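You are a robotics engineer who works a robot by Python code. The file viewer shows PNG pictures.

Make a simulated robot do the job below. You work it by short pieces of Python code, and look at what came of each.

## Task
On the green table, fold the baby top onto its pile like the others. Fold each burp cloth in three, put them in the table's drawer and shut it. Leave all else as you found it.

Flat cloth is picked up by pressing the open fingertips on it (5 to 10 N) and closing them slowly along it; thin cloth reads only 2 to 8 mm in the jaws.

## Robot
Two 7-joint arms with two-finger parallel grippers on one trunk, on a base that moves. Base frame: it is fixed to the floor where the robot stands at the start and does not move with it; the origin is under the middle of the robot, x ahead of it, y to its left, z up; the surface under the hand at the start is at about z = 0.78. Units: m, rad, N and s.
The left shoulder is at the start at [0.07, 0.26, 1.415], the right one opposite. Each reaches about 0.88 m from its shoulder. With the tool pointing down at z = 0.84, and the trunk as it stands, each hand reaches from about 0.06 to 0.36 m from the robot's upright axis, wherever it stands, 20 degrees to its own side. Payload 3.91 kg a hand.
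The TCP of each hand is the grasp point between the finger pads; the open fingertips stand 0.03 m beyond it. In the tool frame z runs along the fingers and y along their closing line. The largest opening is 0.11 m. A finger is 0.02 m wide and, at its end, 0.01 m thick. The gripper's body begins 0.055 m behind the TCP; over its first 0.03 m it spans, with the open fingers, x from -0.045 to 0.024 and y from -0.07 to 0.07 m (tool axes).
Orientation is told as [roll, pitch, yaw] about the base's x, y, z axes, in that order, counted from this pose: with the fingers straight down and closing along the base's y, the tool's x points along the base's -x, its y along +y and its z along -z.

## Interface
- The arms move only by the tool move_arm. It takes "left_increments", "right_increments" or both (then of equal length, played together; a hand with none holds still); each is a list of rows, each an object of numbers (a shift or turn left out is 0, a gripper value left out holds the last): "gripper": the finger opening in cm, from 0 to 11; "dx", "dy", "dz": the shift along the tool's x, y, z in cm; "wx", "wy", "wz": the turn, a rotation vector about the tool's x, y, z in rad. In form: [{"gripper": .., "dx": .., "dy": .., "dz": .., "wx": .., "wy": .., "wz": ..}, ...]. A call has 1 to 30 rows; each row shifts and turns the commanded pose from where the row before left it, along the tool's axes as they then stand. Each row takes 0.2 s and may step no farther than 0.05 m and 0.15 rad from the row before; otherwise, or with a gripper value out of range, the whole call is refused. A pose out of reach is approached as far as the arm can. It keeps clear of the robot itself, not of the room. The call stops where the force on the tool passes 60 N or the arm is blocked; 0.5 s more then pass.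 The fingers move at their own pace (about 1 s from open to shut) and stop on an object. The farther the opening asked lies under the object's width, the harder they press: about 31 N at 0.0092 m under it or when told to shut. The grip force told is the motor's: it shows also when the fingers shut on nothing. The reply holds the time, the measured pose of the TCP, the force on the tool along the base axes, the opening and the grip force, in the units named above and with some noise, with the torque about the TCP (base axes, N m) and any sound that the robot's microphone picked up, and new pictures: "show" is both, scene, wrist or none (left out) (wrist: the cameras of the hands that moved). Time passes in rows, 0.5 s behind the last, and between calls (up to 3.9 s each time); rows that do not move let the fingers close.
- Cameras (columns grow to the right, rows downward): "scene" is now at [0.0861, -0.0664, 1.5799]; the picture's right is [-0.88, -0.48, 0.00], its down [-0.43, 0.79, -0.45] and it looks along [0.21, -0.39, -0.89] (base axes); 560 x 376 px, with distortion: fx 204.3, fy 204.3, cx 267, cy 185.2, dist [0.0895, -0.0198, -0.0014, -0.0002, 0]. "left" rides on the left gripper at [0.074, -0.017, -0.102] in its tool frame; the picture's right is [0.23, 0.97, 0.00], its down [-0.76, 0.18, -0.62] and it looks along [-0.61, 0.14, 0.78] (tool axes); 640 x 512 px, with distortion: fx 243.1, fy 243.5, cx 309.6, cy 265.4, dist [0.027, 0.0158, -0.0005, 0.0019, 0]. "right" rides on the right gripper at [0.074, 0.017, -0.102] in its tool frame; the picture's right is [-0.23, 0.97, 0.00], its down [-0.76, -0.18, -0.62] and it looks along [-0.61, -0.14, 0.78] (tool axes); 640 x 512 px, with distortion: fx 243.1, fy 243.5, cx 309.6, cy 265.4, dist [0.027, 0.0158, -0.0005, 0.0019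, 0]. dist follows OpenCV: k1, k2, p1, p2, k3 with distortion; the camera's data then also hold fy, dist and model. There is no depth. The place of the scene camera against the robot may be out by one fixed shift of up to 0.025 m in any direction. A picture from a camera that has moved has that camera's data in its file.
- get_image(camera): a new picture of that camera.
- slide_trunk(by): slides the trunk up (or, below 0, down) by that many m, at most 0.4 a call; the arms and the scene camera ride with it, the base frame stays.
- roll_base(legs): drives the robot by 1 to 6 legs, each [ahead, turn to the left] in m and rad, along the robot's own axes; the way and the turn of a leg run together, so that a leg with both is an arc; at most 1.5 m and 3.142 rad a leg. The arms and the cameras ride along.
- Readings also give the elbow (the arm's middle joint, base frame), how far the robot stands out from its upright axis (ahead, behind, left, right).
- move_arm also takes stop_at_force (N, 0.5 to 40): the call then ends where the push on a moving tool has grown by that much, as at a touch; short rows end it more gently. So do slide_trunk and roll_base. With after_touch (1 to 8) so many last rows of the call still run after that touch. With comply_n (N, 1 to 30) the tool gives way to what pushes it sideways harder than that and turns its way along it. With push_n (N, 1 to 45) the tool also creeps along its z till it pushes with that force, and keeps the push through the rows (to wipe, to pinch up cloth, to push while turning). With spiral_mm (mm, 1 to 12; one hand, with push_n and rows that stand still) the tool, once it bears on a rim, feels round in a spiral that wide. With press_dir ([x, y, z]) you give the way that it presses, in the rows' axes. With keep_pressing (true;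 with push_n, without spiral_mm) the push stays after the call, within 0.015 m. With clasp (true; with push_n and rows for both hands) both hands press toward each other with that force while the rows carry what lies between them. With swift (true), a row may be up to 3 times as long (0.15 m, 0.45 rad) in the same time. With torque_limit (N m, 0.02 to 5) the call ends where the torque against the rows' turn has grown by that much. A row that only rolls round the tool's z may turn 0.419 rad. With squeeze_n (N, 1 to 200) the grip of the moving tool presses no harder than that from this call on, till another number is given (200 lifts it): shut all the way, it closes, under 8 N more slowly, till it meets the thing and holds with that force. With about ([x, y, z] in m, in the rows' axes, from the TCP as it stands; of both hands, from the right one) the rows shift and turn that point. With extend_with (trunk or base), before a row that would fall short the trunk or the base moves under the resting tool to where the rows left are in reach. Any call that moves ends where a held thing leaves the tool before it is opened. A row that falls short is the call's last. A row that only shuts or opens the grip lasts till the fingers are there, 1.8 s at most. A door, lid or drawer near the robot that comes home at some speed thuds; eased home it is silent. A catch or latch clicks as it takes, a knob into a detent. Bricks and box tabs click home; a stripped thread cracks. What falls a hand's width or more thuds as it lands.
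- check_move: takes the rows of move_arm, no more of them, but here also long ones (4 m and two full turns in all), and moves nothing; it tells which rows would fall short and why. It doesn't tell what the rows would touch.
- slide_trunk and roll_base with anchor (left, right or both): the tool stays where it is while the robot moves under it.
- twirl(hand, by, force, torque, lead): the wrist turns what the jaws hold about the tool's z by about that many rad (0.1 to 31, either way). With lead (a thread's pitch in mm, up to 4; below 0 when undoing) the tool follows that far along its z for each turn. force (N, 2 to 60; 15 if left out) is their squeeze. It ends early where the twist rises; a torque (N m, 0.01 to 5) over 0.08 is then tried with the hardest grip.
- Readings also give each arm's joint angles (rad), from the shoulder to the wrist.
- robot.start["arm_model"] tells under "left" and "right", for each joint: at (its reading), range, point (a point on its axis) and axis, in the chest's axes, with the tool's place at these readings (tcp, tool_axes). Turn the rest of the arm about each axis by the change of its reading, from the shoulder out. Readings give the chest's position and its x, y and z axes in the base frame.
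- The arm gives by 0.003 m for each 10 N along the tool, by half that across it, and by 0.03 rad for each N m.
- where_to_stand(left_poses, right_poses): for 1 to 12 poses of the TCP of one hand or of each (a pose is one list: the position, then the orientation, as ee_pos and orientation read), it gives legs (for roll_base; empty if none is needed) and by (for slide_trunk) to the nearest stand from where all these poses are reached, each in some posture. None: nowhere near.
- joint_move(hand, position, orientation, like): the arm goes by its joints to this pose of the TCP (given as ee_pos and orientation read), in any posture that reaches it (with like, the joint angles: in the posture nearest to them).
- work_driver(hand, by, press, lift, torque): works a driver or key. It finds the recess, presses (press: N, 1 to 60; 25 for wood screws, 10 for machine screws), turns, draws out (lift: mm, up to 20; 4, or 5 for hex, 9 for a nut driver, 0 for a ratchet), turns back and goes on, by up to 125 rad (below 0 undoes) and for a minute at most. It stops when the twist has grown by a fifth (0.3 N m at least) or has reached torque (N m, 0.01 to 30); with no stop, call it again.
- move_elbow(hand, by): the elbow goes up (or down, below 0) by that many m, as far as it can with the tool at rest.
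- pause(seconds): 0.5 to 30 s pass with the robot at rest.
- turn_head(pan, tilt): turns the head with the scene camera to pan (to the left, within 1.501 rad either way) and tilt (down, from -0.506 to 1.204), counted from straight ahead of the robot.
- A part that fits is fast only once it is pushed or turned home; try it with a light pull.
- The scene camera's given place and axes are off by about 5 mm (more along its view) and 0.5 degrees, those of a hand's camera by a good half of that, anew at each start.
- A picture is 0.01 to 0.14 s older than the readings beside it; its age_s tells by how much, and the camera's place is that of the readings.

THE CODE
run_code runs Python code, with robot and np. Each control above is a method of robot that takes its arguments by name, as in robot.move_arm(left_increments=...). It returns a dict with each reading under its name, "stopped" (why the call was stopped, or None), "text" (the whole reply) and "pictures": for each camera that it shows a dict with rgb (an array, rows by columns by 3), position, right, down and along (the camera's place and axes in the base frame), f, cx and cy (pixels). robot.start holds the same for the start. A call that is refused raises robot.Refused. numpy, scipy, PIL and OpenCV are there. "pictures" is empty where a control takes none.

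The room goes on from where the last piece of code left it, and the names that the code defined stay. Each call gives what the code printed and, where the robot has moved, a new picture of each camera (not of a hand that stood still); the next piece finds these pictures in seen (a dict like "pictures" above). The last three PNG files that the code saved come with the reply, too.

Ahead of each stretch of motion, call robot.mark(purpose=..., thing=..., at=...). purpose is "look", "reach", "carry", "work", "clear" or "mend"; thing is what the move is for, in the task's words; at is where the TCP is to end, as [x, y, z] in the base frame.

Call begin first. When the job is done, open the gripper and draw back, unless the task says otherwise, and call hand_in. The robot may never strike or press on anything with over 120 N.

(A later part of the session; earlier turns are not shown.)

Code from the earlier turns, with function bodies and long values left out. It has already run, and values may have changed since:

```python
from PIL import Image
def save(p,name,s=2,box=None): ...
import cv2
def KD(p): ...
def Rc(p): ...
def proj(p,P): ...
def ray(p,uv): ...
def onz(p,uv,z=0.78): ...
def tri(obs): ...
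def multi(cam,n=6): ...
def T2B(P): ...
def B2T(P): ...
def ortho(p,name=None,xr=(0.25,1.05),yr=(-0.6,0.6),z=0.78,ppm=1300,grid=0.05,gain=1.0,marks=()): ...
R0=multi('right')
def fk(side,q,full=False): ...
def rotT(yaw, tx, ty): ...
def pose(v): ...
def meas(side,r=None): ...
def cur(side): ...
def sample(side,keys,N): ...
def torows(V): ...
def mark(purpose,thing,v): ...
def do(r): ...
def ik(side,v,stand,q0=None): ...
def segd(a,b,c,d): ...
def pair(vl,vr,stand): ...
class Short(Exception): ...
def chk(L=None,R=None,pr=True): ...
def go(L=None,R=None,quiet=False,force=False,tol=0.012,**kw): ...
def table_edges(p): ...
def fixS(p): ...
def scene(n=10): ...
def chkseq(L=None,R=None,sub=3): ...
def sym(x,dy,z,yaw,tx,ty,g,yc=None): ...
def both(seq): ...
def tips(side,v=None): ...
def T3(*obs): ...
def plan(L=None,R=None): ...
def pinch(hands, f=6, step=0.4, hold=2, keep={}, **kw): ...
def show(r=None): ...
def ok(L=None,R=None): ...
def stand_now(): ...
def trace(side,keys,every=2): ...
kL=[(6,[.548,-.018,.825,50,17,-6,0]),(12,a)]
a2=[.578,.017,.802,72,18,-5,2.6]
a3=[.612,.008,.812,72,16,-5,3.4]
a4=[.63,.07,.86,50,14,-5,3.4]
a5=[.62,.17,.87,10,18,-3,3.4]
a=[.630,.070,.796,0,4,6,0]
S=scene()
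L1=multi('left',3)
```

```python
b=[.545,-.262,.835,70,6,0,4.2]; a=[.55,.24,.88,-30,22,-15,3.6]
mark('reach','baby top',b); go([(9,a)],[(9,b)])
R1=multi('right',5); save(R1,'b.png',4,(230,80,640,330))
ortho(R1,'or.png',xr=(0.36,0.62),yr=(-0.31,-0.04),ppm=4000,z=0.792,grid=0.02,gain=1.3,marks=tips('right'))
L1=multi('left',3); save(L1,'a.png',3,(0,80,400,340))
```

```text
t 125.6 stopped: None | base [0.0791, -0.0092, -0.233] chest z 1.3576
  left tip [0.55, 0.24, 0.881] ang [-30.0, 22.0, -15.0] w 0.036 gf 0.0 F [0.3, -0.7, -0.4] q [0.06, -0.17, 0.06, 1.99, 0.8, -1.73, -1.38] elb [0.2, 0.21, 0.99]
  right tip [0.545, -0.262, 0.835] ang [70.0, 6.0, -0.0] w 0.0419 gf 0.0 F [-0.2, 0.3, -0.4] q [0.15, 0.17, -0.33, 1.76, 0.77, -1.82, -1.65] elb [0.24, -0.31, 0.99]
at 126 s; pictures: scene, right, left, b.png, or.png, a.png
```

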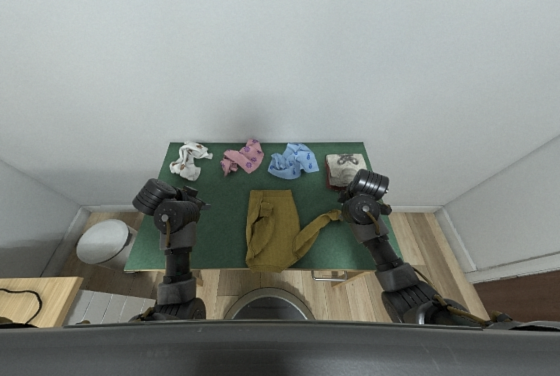

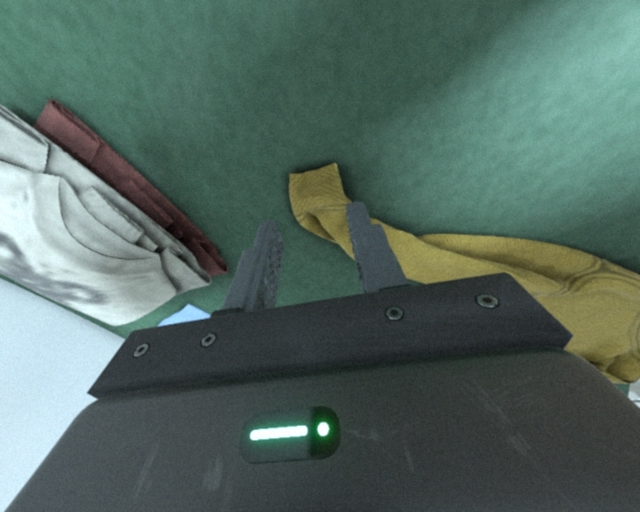

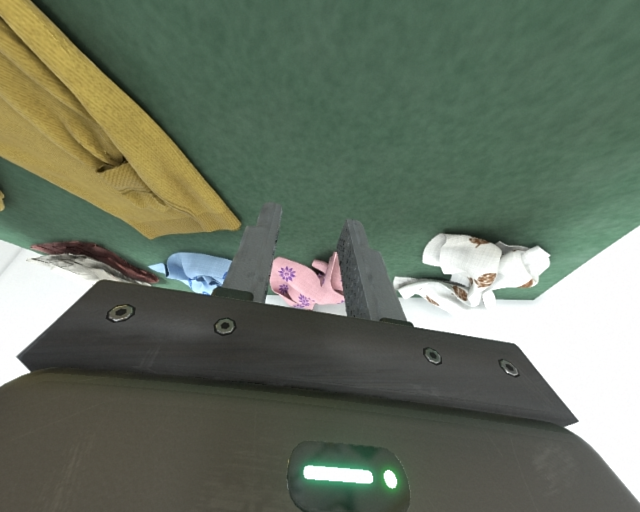

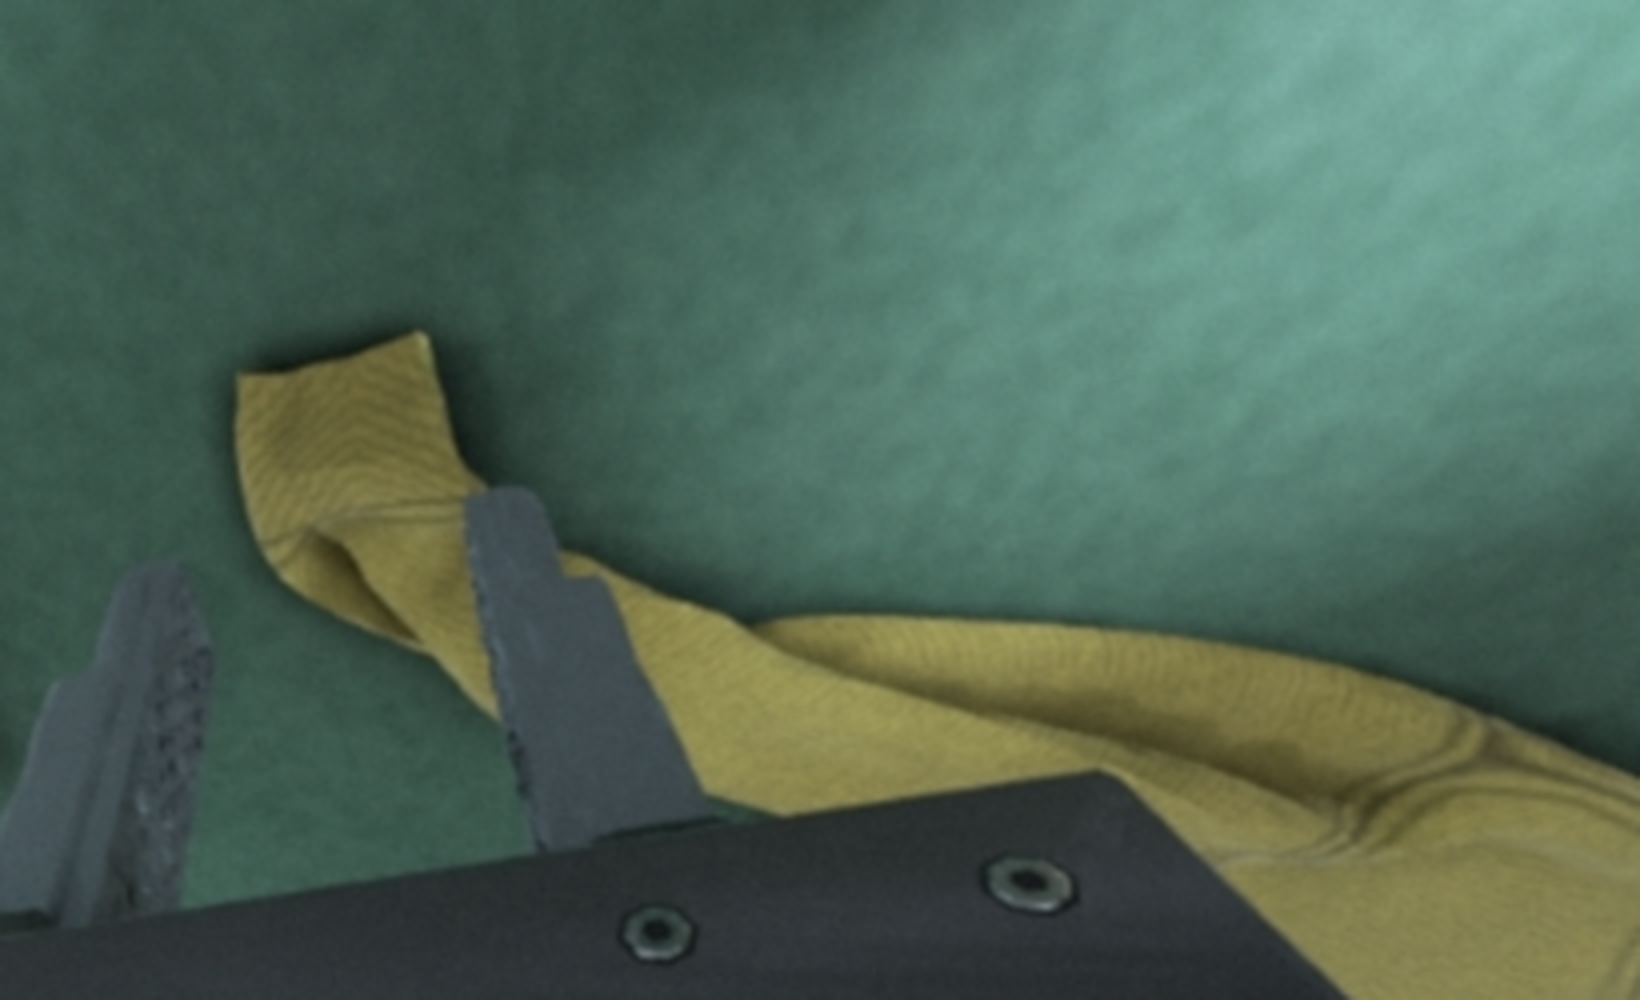

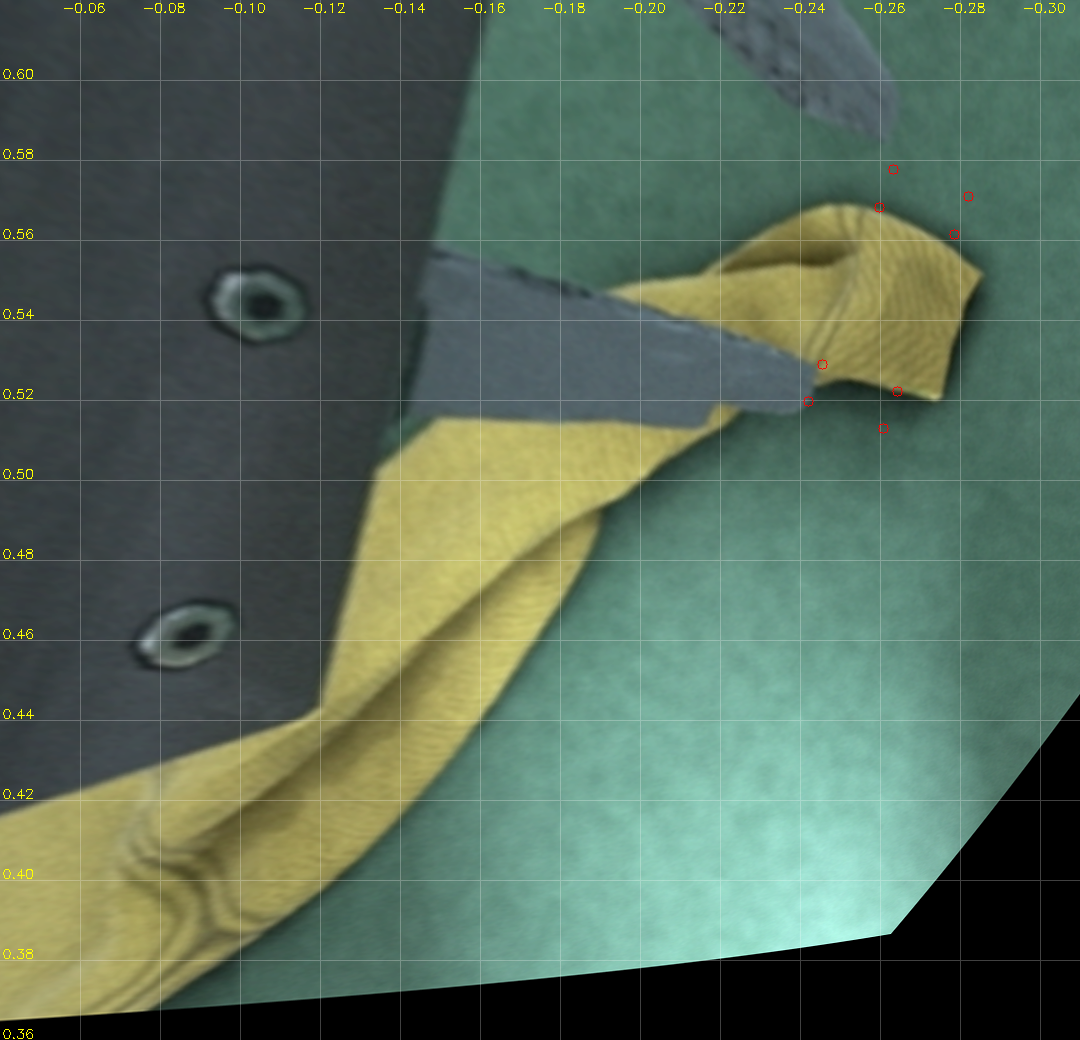

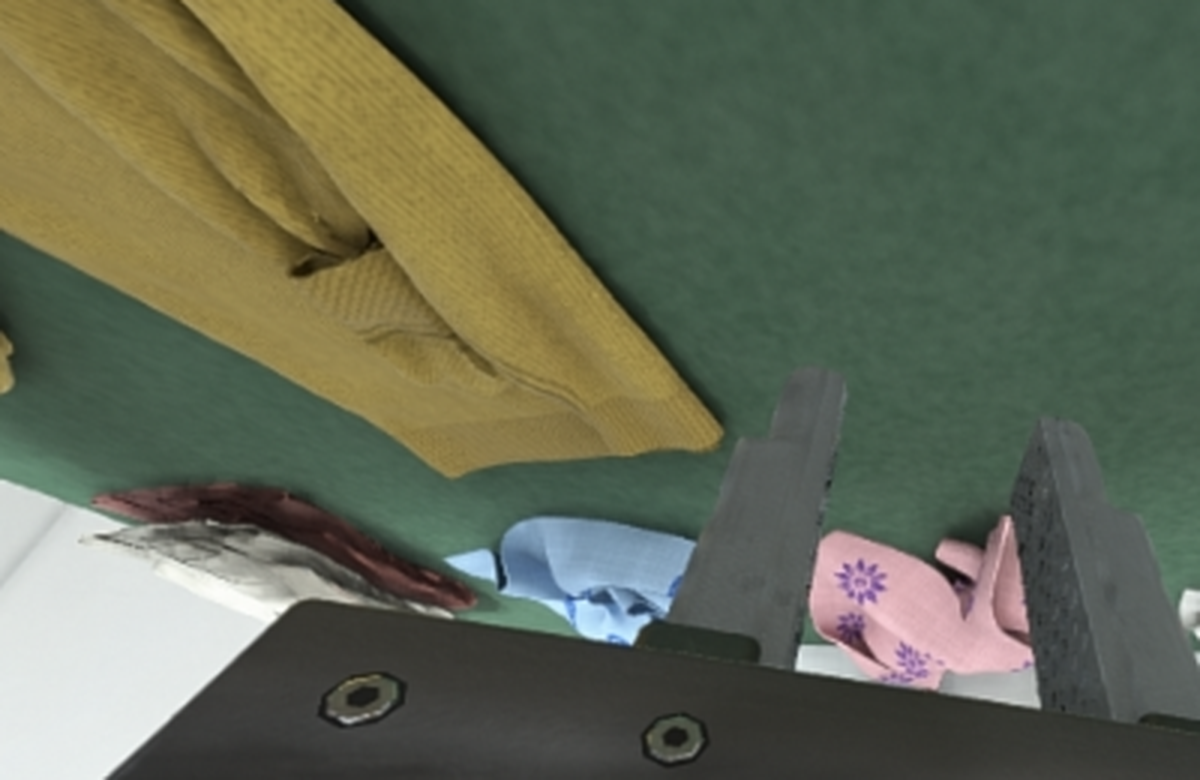

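```python
R1=multi('right',12)
def enh(im,s=12):
    g=im.astype(np.float32).mean(2); h=g-cv2.GaussianBlur(g,(0,0),s); return np.clip(im*1.1+h[...,None]*5,0,255).astype(np.uint8)
im=ortho(R1,xr=(0.44,0.59),yr=(-0.30,-0.12),ppm=8000,z=0.792); Image.fromarray(enh(im)).save('a.png')
im=ortho(R0,xr=(0.42,0.56),yr=(-0.33,-0.15),ppm=6000,z=0.786); Image.fromarray(enh(im)).save('b.png')
```

```text
at 126 s; pictures: a.png, b.png
```

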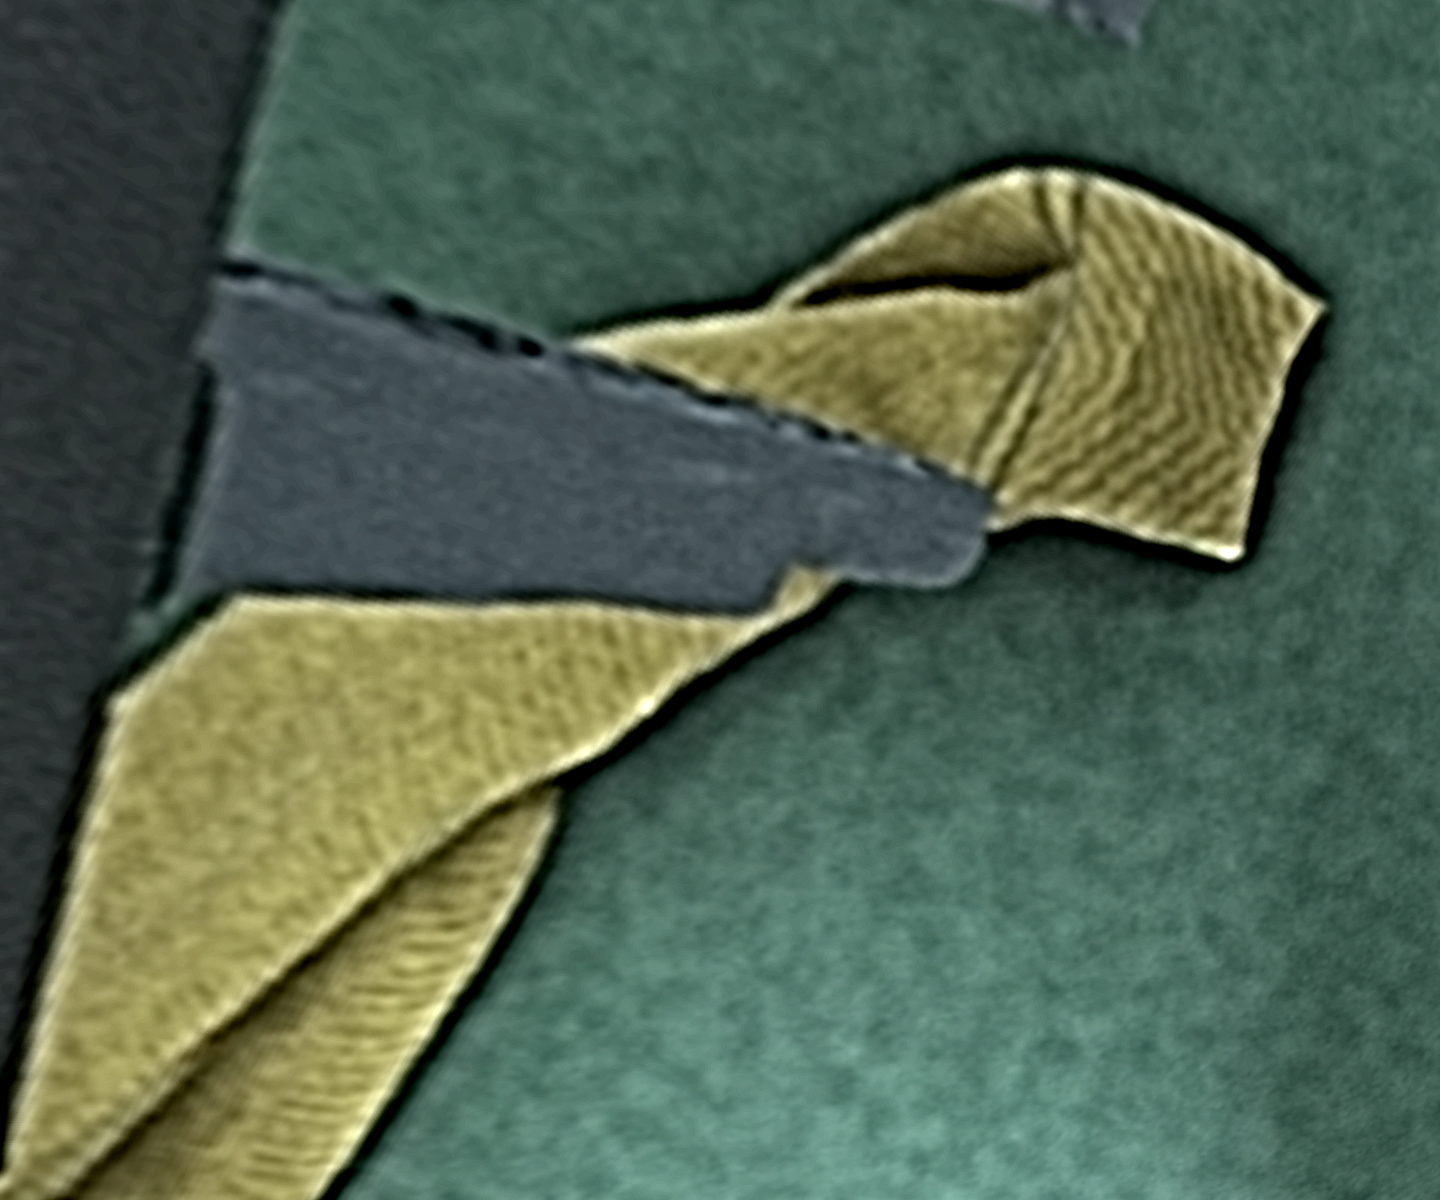

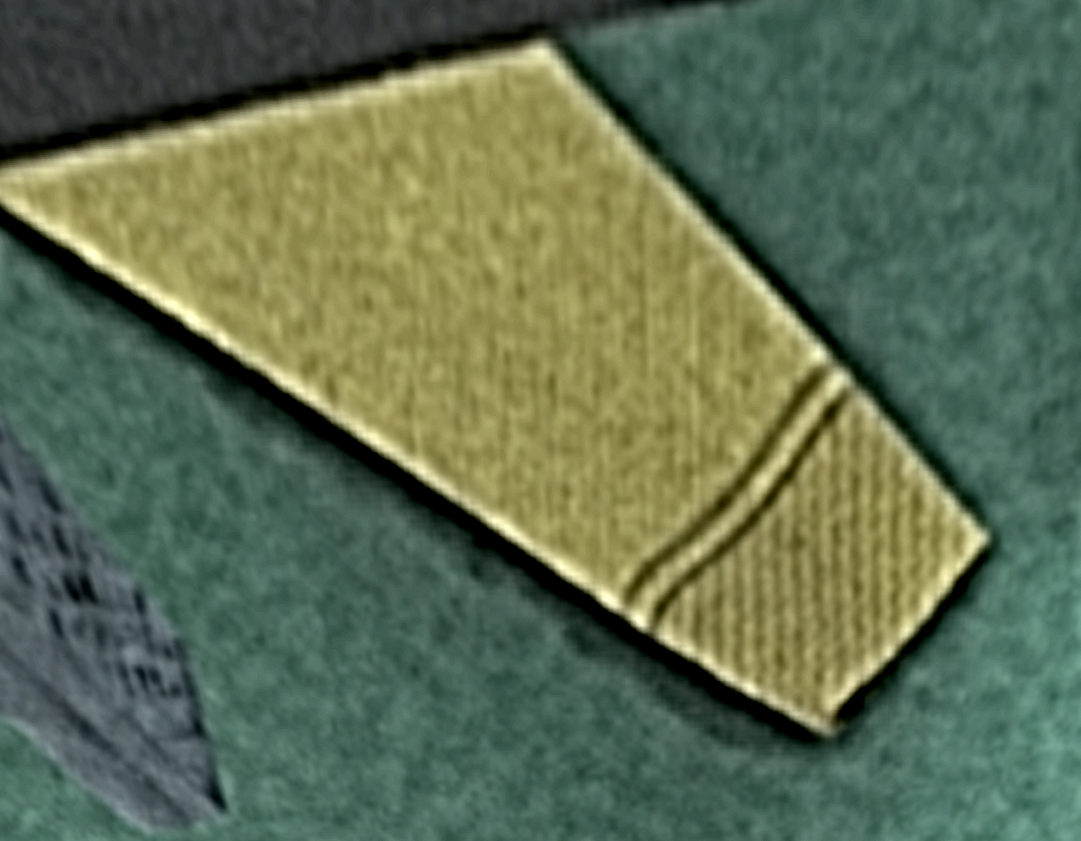

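```python
b0=[.543,-.260,.785,150,0,0,3.4]
for mid in ([.525,.095,.92,35,26,22],[.53,.09,.92,45,22,22],[.53,.085,.92,30,30,15]):
    chkseq(None,[[.543,-.26,.81,145,0,0],b0,[.54,-.22,.87,125,18,3],[.53,-.07,.96,80,36,14],mid,[.60,.04,.85,0,20,12],[.63,.01,.81,-25,15,8]],sub=4)
```

```text
CHECK: right hand would fall short: row 23 (row 23: the arm would meet the robot's body; short by 0.014 m and 0.07 rad; another posture of the arm reaches the last pose; with extend_with the robot looks for a place from which the rows are in reach)
CHECK: right hand would fall short: row 20, 21, 22, 23, 24, 25, 26, 27 (row 20: the arm would meet the robot's body; short by 0.016 m and 0.07 rad; another posture of the arm reaches the last pose; with extend_with the robot looks for a place from which the rows are in reach)
CHECK: right hand would fall short: row 24 (row 24: the arm would meet the robot's body; short by 0.006 m and 0.035 rad; another posture of the arm reaches the last pose; with extend_with the robot looks for a place from which the rows are in reach)
at 126 s; pictures: scene
```

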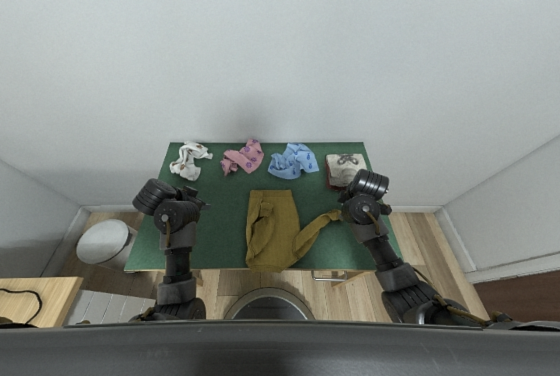

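```python
b0=[.543,-.259,.785,150,0,0,3.3]
mark('reach','baby top',b0); go(None,[(12,[.543,-.259,.812,145,0,0,3.3]),(16,b0)],quiet=True)
mark('work','baby top',b0); pinch(['right'],keep={'right':(0,1)})
R1=multi('right',3); save(R1,'b.png',4,(170,100,470,330))
```

```text
t 131.5 stopped: None | base [0.0791, -0.0091, -0.233] chest z 1.3573
  left tip [0.55, 0.241, 0.881] ang [-30.0, 22.0, -15.0] w 0.036 gf 0.0 F [0.5, -0.2, -0.2] q [0.06, -0.16, 0.06, 1.99, 0.8, -1.73, -1.38] elb [0.21, 0.21, 0.99]
  right tip [0.55, -0.247, 0.784] ang [150.0, -0.0, 0.0] w 0.0053 gf 6.5 F [-1.4, -0.5, 5.3] q [0.16, 0.01, -0.06, 1.56, 0.16, -1.72, -2.72] elb [0.24, -0.25, 0.99]
at 132 s; pictures: scene, right, b.png
```

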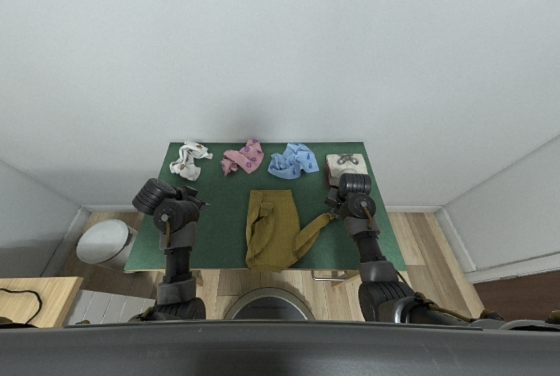

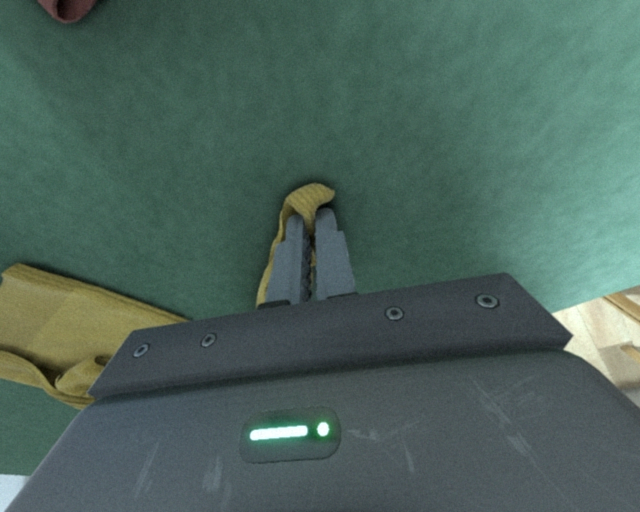

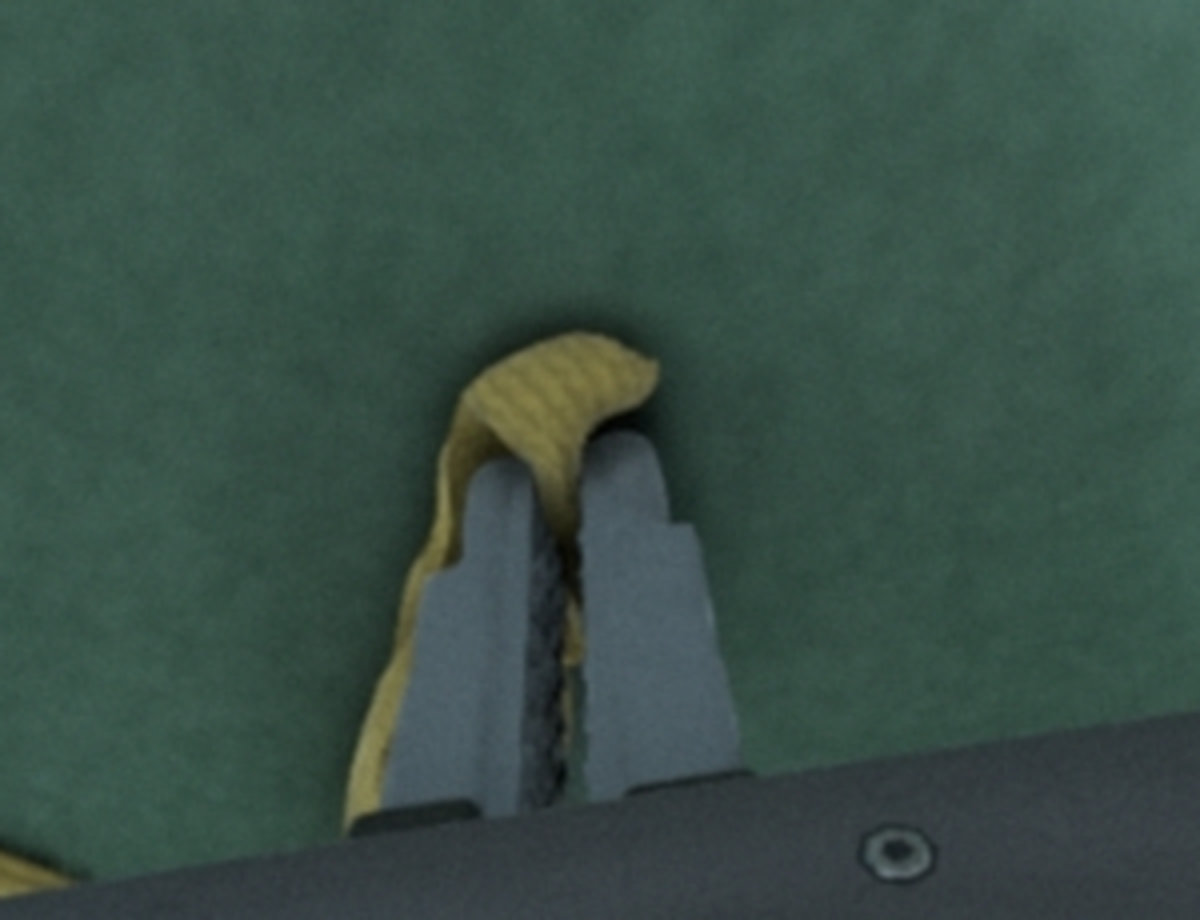

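```python
found=None
for y,z in [(.105,.92),(.098,.925),(.09,.93)]:
  for yaw,tx,ty in [(35,28,20),(30,30,15),(30,30,22),(40,32,18),(25,26,25)]:
    b=[.535,y,z,yaw,tx,ty,0]
    kR=[(5,[.548,-.215,.865,128,20,3,0]),(13,[.54,-.07,.955,82,40,12,0]),(23,b)]
    if ok(None,kR): found=kR;break
  if found: break
print(found)
if found:
    mark('work','baby top',b); go([(12,[.55,.30,.885,-45,22,-20,3.6])],kR)
    S=scene(); save(S,'s.png',6,(190,160,360,290))
    L1=multi('left',3);R1=multi('right',3); save(L1,'a.png',3,(0,40,400,340))
```

```text
[(5, [0.548, -0.215, 0.865, 128, 20, 3, 0]), (13, [0.54, -0.07, 0.955, 82, 40, 12, 0]), (23, [0.535, 0.105, 0.92, 35, 28, 20, 0])]
t 136.7 stopped: None | base [0.0791, -0.0091, -0.233] chest z 1.3572
  left tip [0.55, 0.3, 0.885] ang [-45.0, 22.0, -20.0] w 0.036 gf 0.1 F [0.5, -0.3, -0.1] q [0.17, -0.18, 0.37, 1.94, 0.84, -1.88, -1.94] elb [0.24, 0.21, 0.99]
  right tip [0.535, 0.105, 0.918] ang [35.0, 28.0, 20.0] w 0.005 gf 6.0 F [-0.0, 0.2, -0.4] q [0.24, -0.09, -0.99, 1.79, 0.54, -1.43, -0.14] elb [0.26, -0.19, 1.0]
at 137 s; pictures: scene, right, left, s.png, a.png
```

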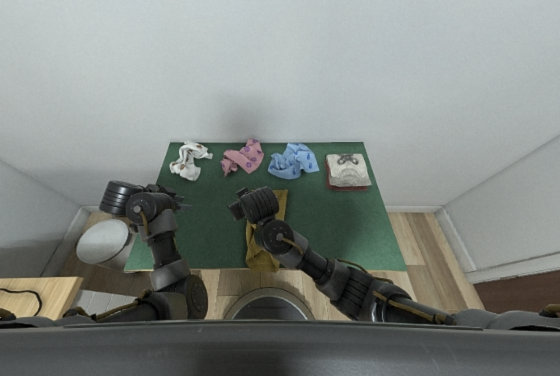

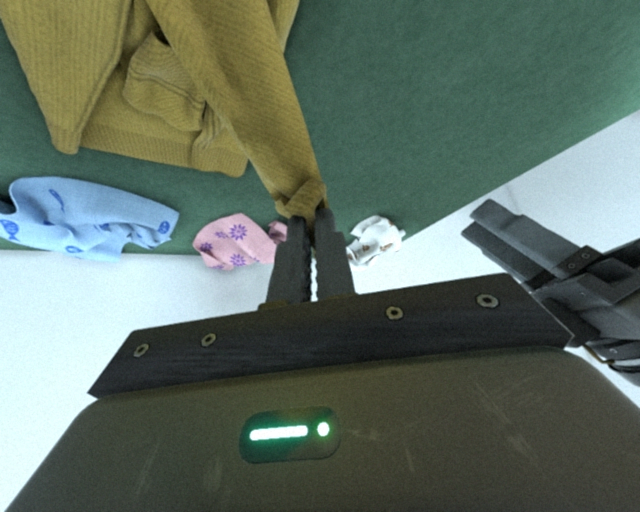

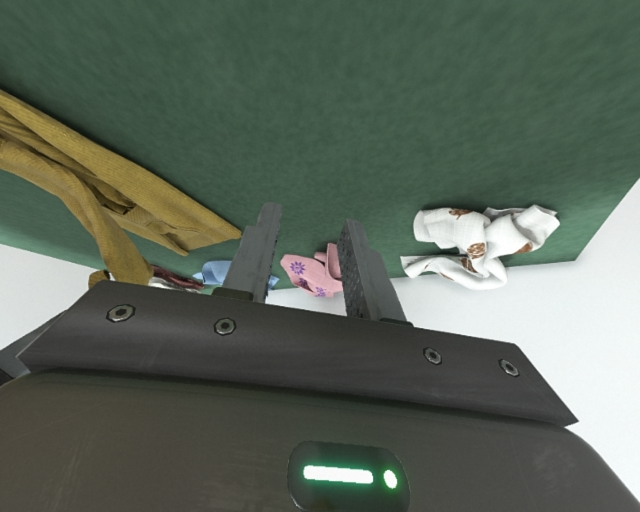

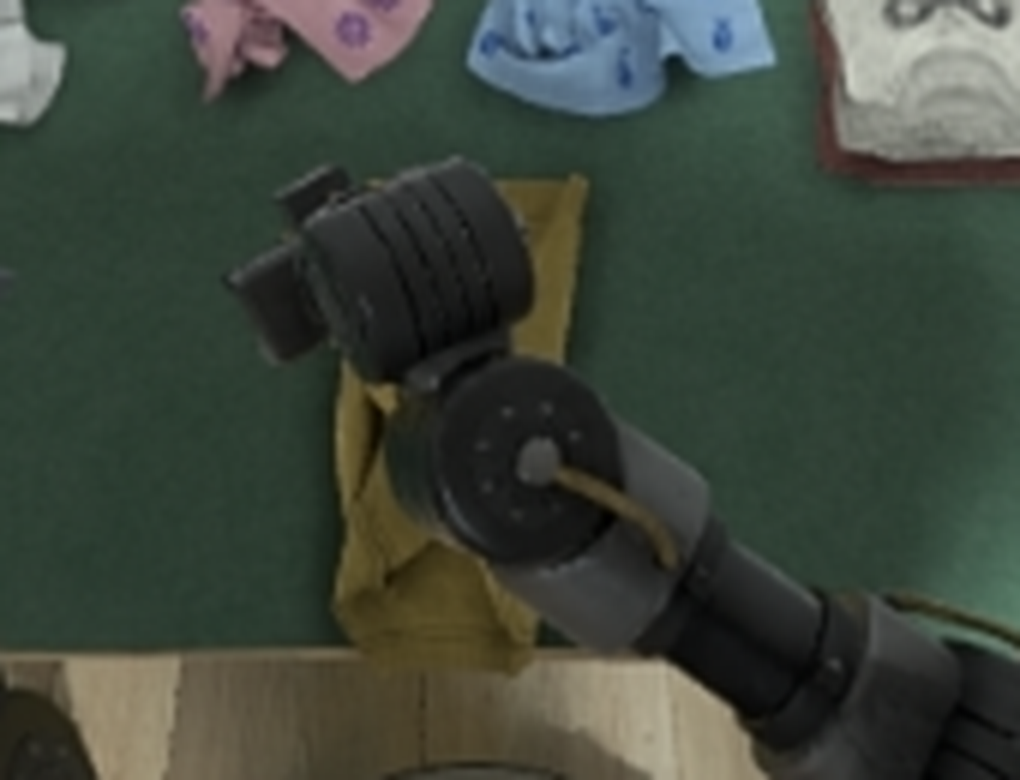

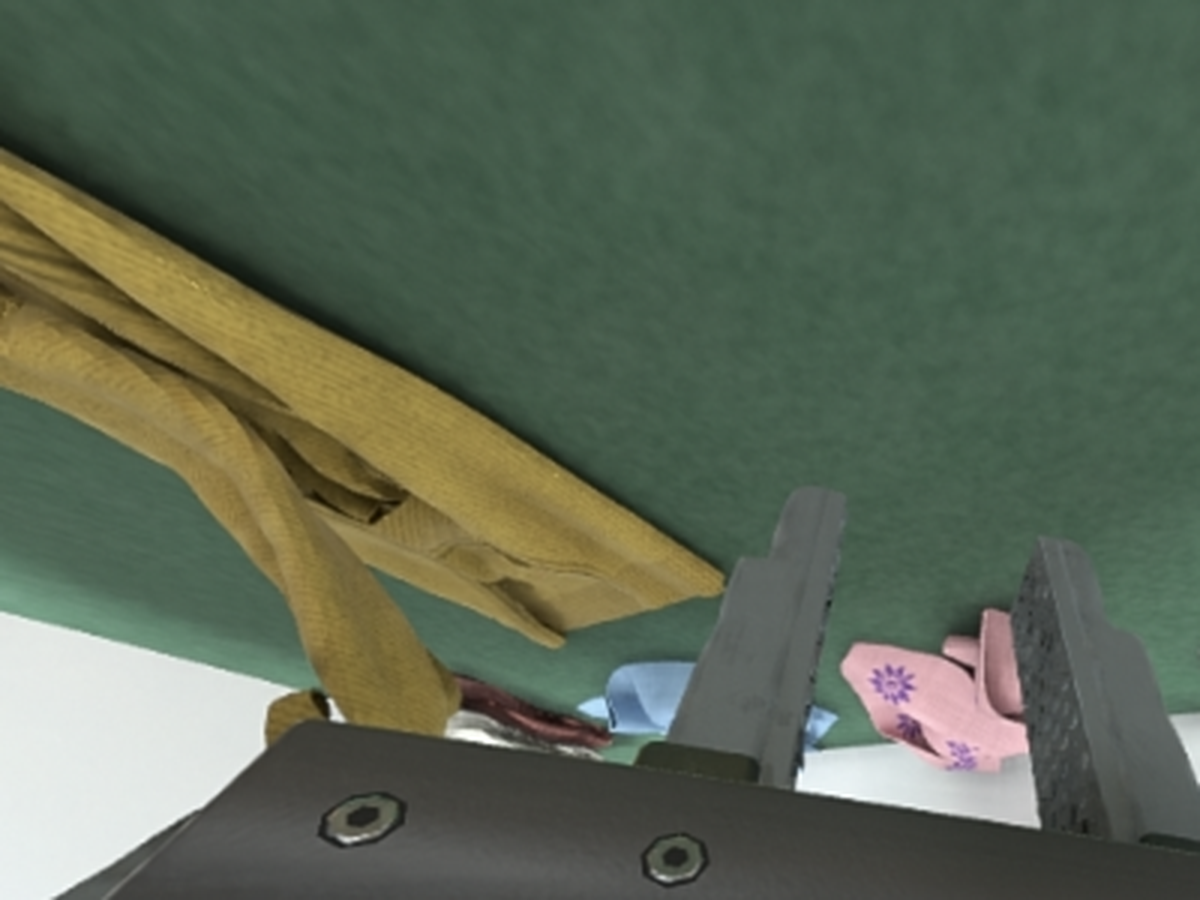

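```python
b=[.630,.002,.806,-35,14,6,0]
kR=[(7,[.59,.045,.865,0,25,14,0]),(14,b)]
mark('work','baby top',b); go(None,kR,quiet=True)
R1=multi('right',3); save(R1,'b.png',3,(120,0,520,300))
b3=[.60,-.13,.88,-10,20,0,3.6]
mark('clear','baby top',b3); go(None,[(3,[.634,.002,.806,-35,14,6,2.8]),(6,[.655,-.002,.818,-35,14,6,3.4]),(9,[.655,-.02,.85,-30,16,4,3.6]),(15,b3)])
S=scene(); ortho(S,'o.png',xr=(0.3,0.72),yr=(-0.2,0.25),ppm=2500,gain=1.3,z=0.79,grid=0.025)
```

```text
t 144.8 stopped: None | base [0.0791, -0.0091, -0.233] chest z 1.3571
  left tip [0.55, 0.3, 0.885] ang [-45.0, 22.0, -20.0] w 0.036 gf 0.1 F [0.5, 0.0, -0.2] q [0.17, -0.18, 0.36, 1.94, 0.84, -1.88, -1.94] elb [0.24, 0.21, 0.99]
  right tip [0.6, -0.13, 0.88] ang [-10.0, 20.0, 0.0] w 0.0341 gf 0.0 F [-0.1, 0.3, 0.1] q [0.2, 0.0, -0.29, 1.8, -0.37, -1.66, 0.83] elb [0.25, -0.24, 0.99]
at 145 s; pictures: scene, right, b.png, o.png
```

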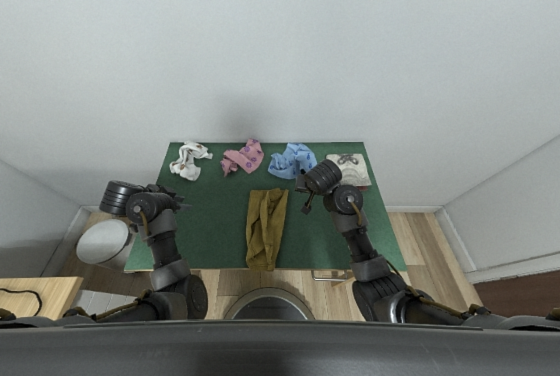

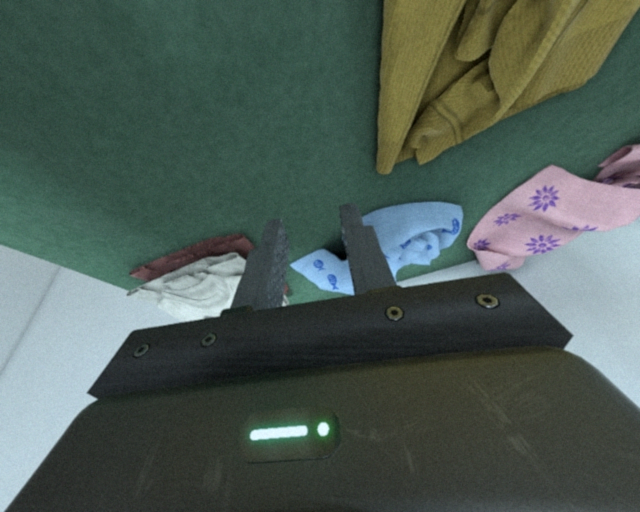

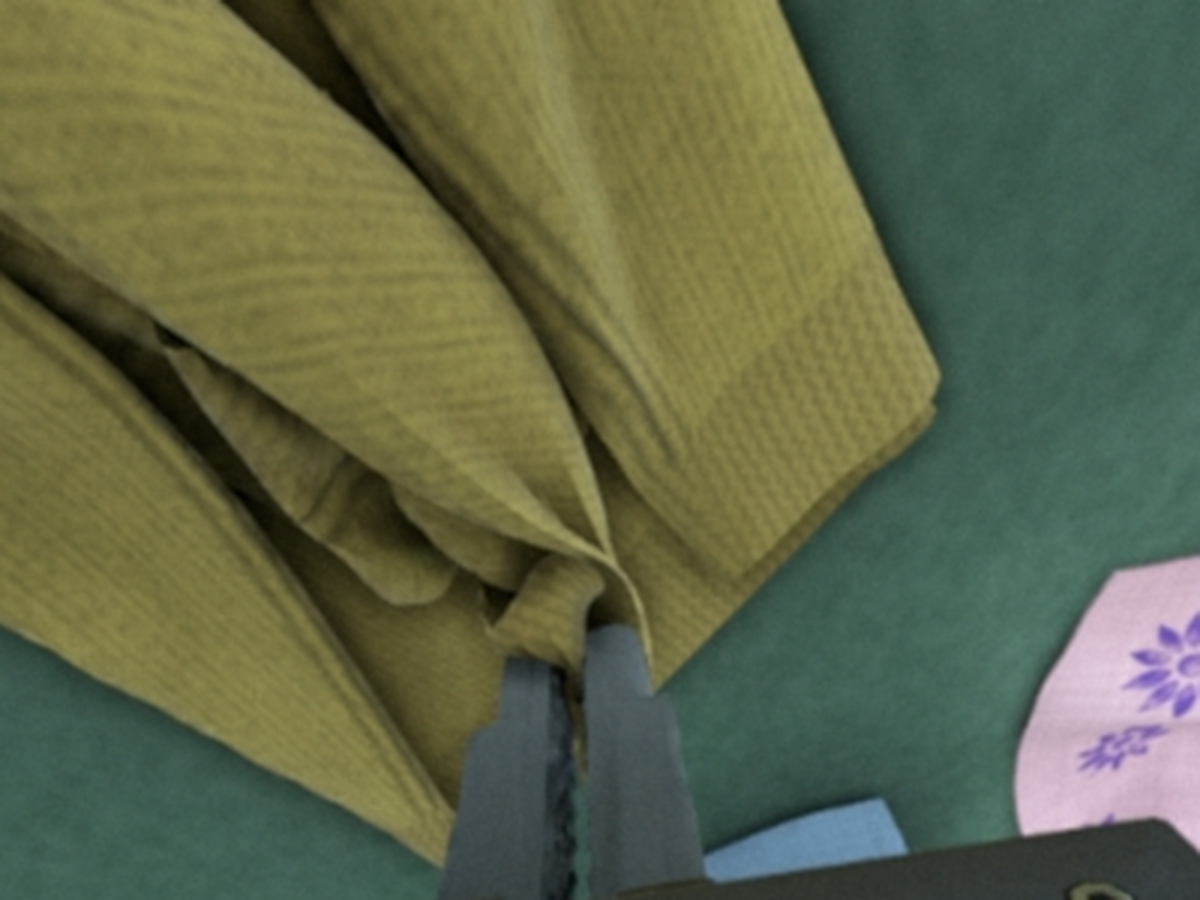

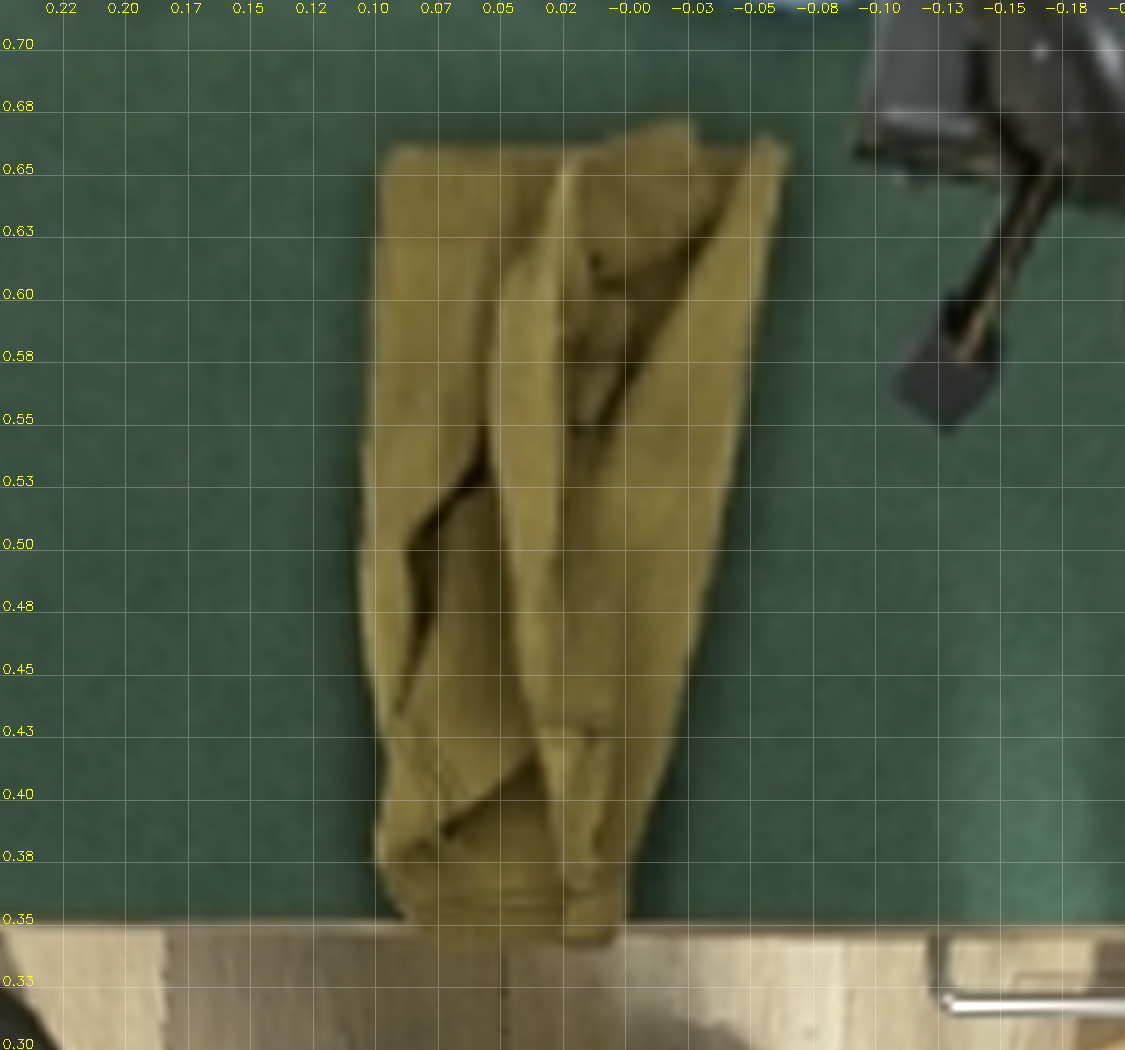

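```python
R1=multi('right',3); Sa=S
b=[.425,.012,.845,8,14,6,4.0]
mark('mend','baby top',b); go(None,[(10,b)])
R2=multi('right',5); save(R2,'b.png',3,(120,0,560,330))
ortho(R2,'or.png',xr=(0.32,0.56),yr=(-0.1,0.14),ppm=4500,z=0.795,grid=0.02,gain=1.3,marks=tips('right'))
```

```text
t 147.2 stopped: None | base [0.0791, -0.0091, -0.233] chest z 1.3577
  left tip [0.55, 0.3, 0.885] ang [-45.0, 22.0, -20.0] w 0.036 gf 0.1 F [0.3, 0.1, -0.2] q [0.17, -0.19, 0.37, 1.94, 0.84, -1.88, -1.94] elb [0.24, 0.21, 0.99]
  right tip [0.425, 0.012, 0.844] ang [8.0, 14.0, 6.0] w 0.0401 gf 0.1 F [0.1, 0.2, -0.5] q [0.03, 0.02, -0.75, 1.93, -0.49, -1.7, 1.09] elb [0.18, -0.24, 0.98]
at 147 s; pictures: scene, right, b.png, or.png
```

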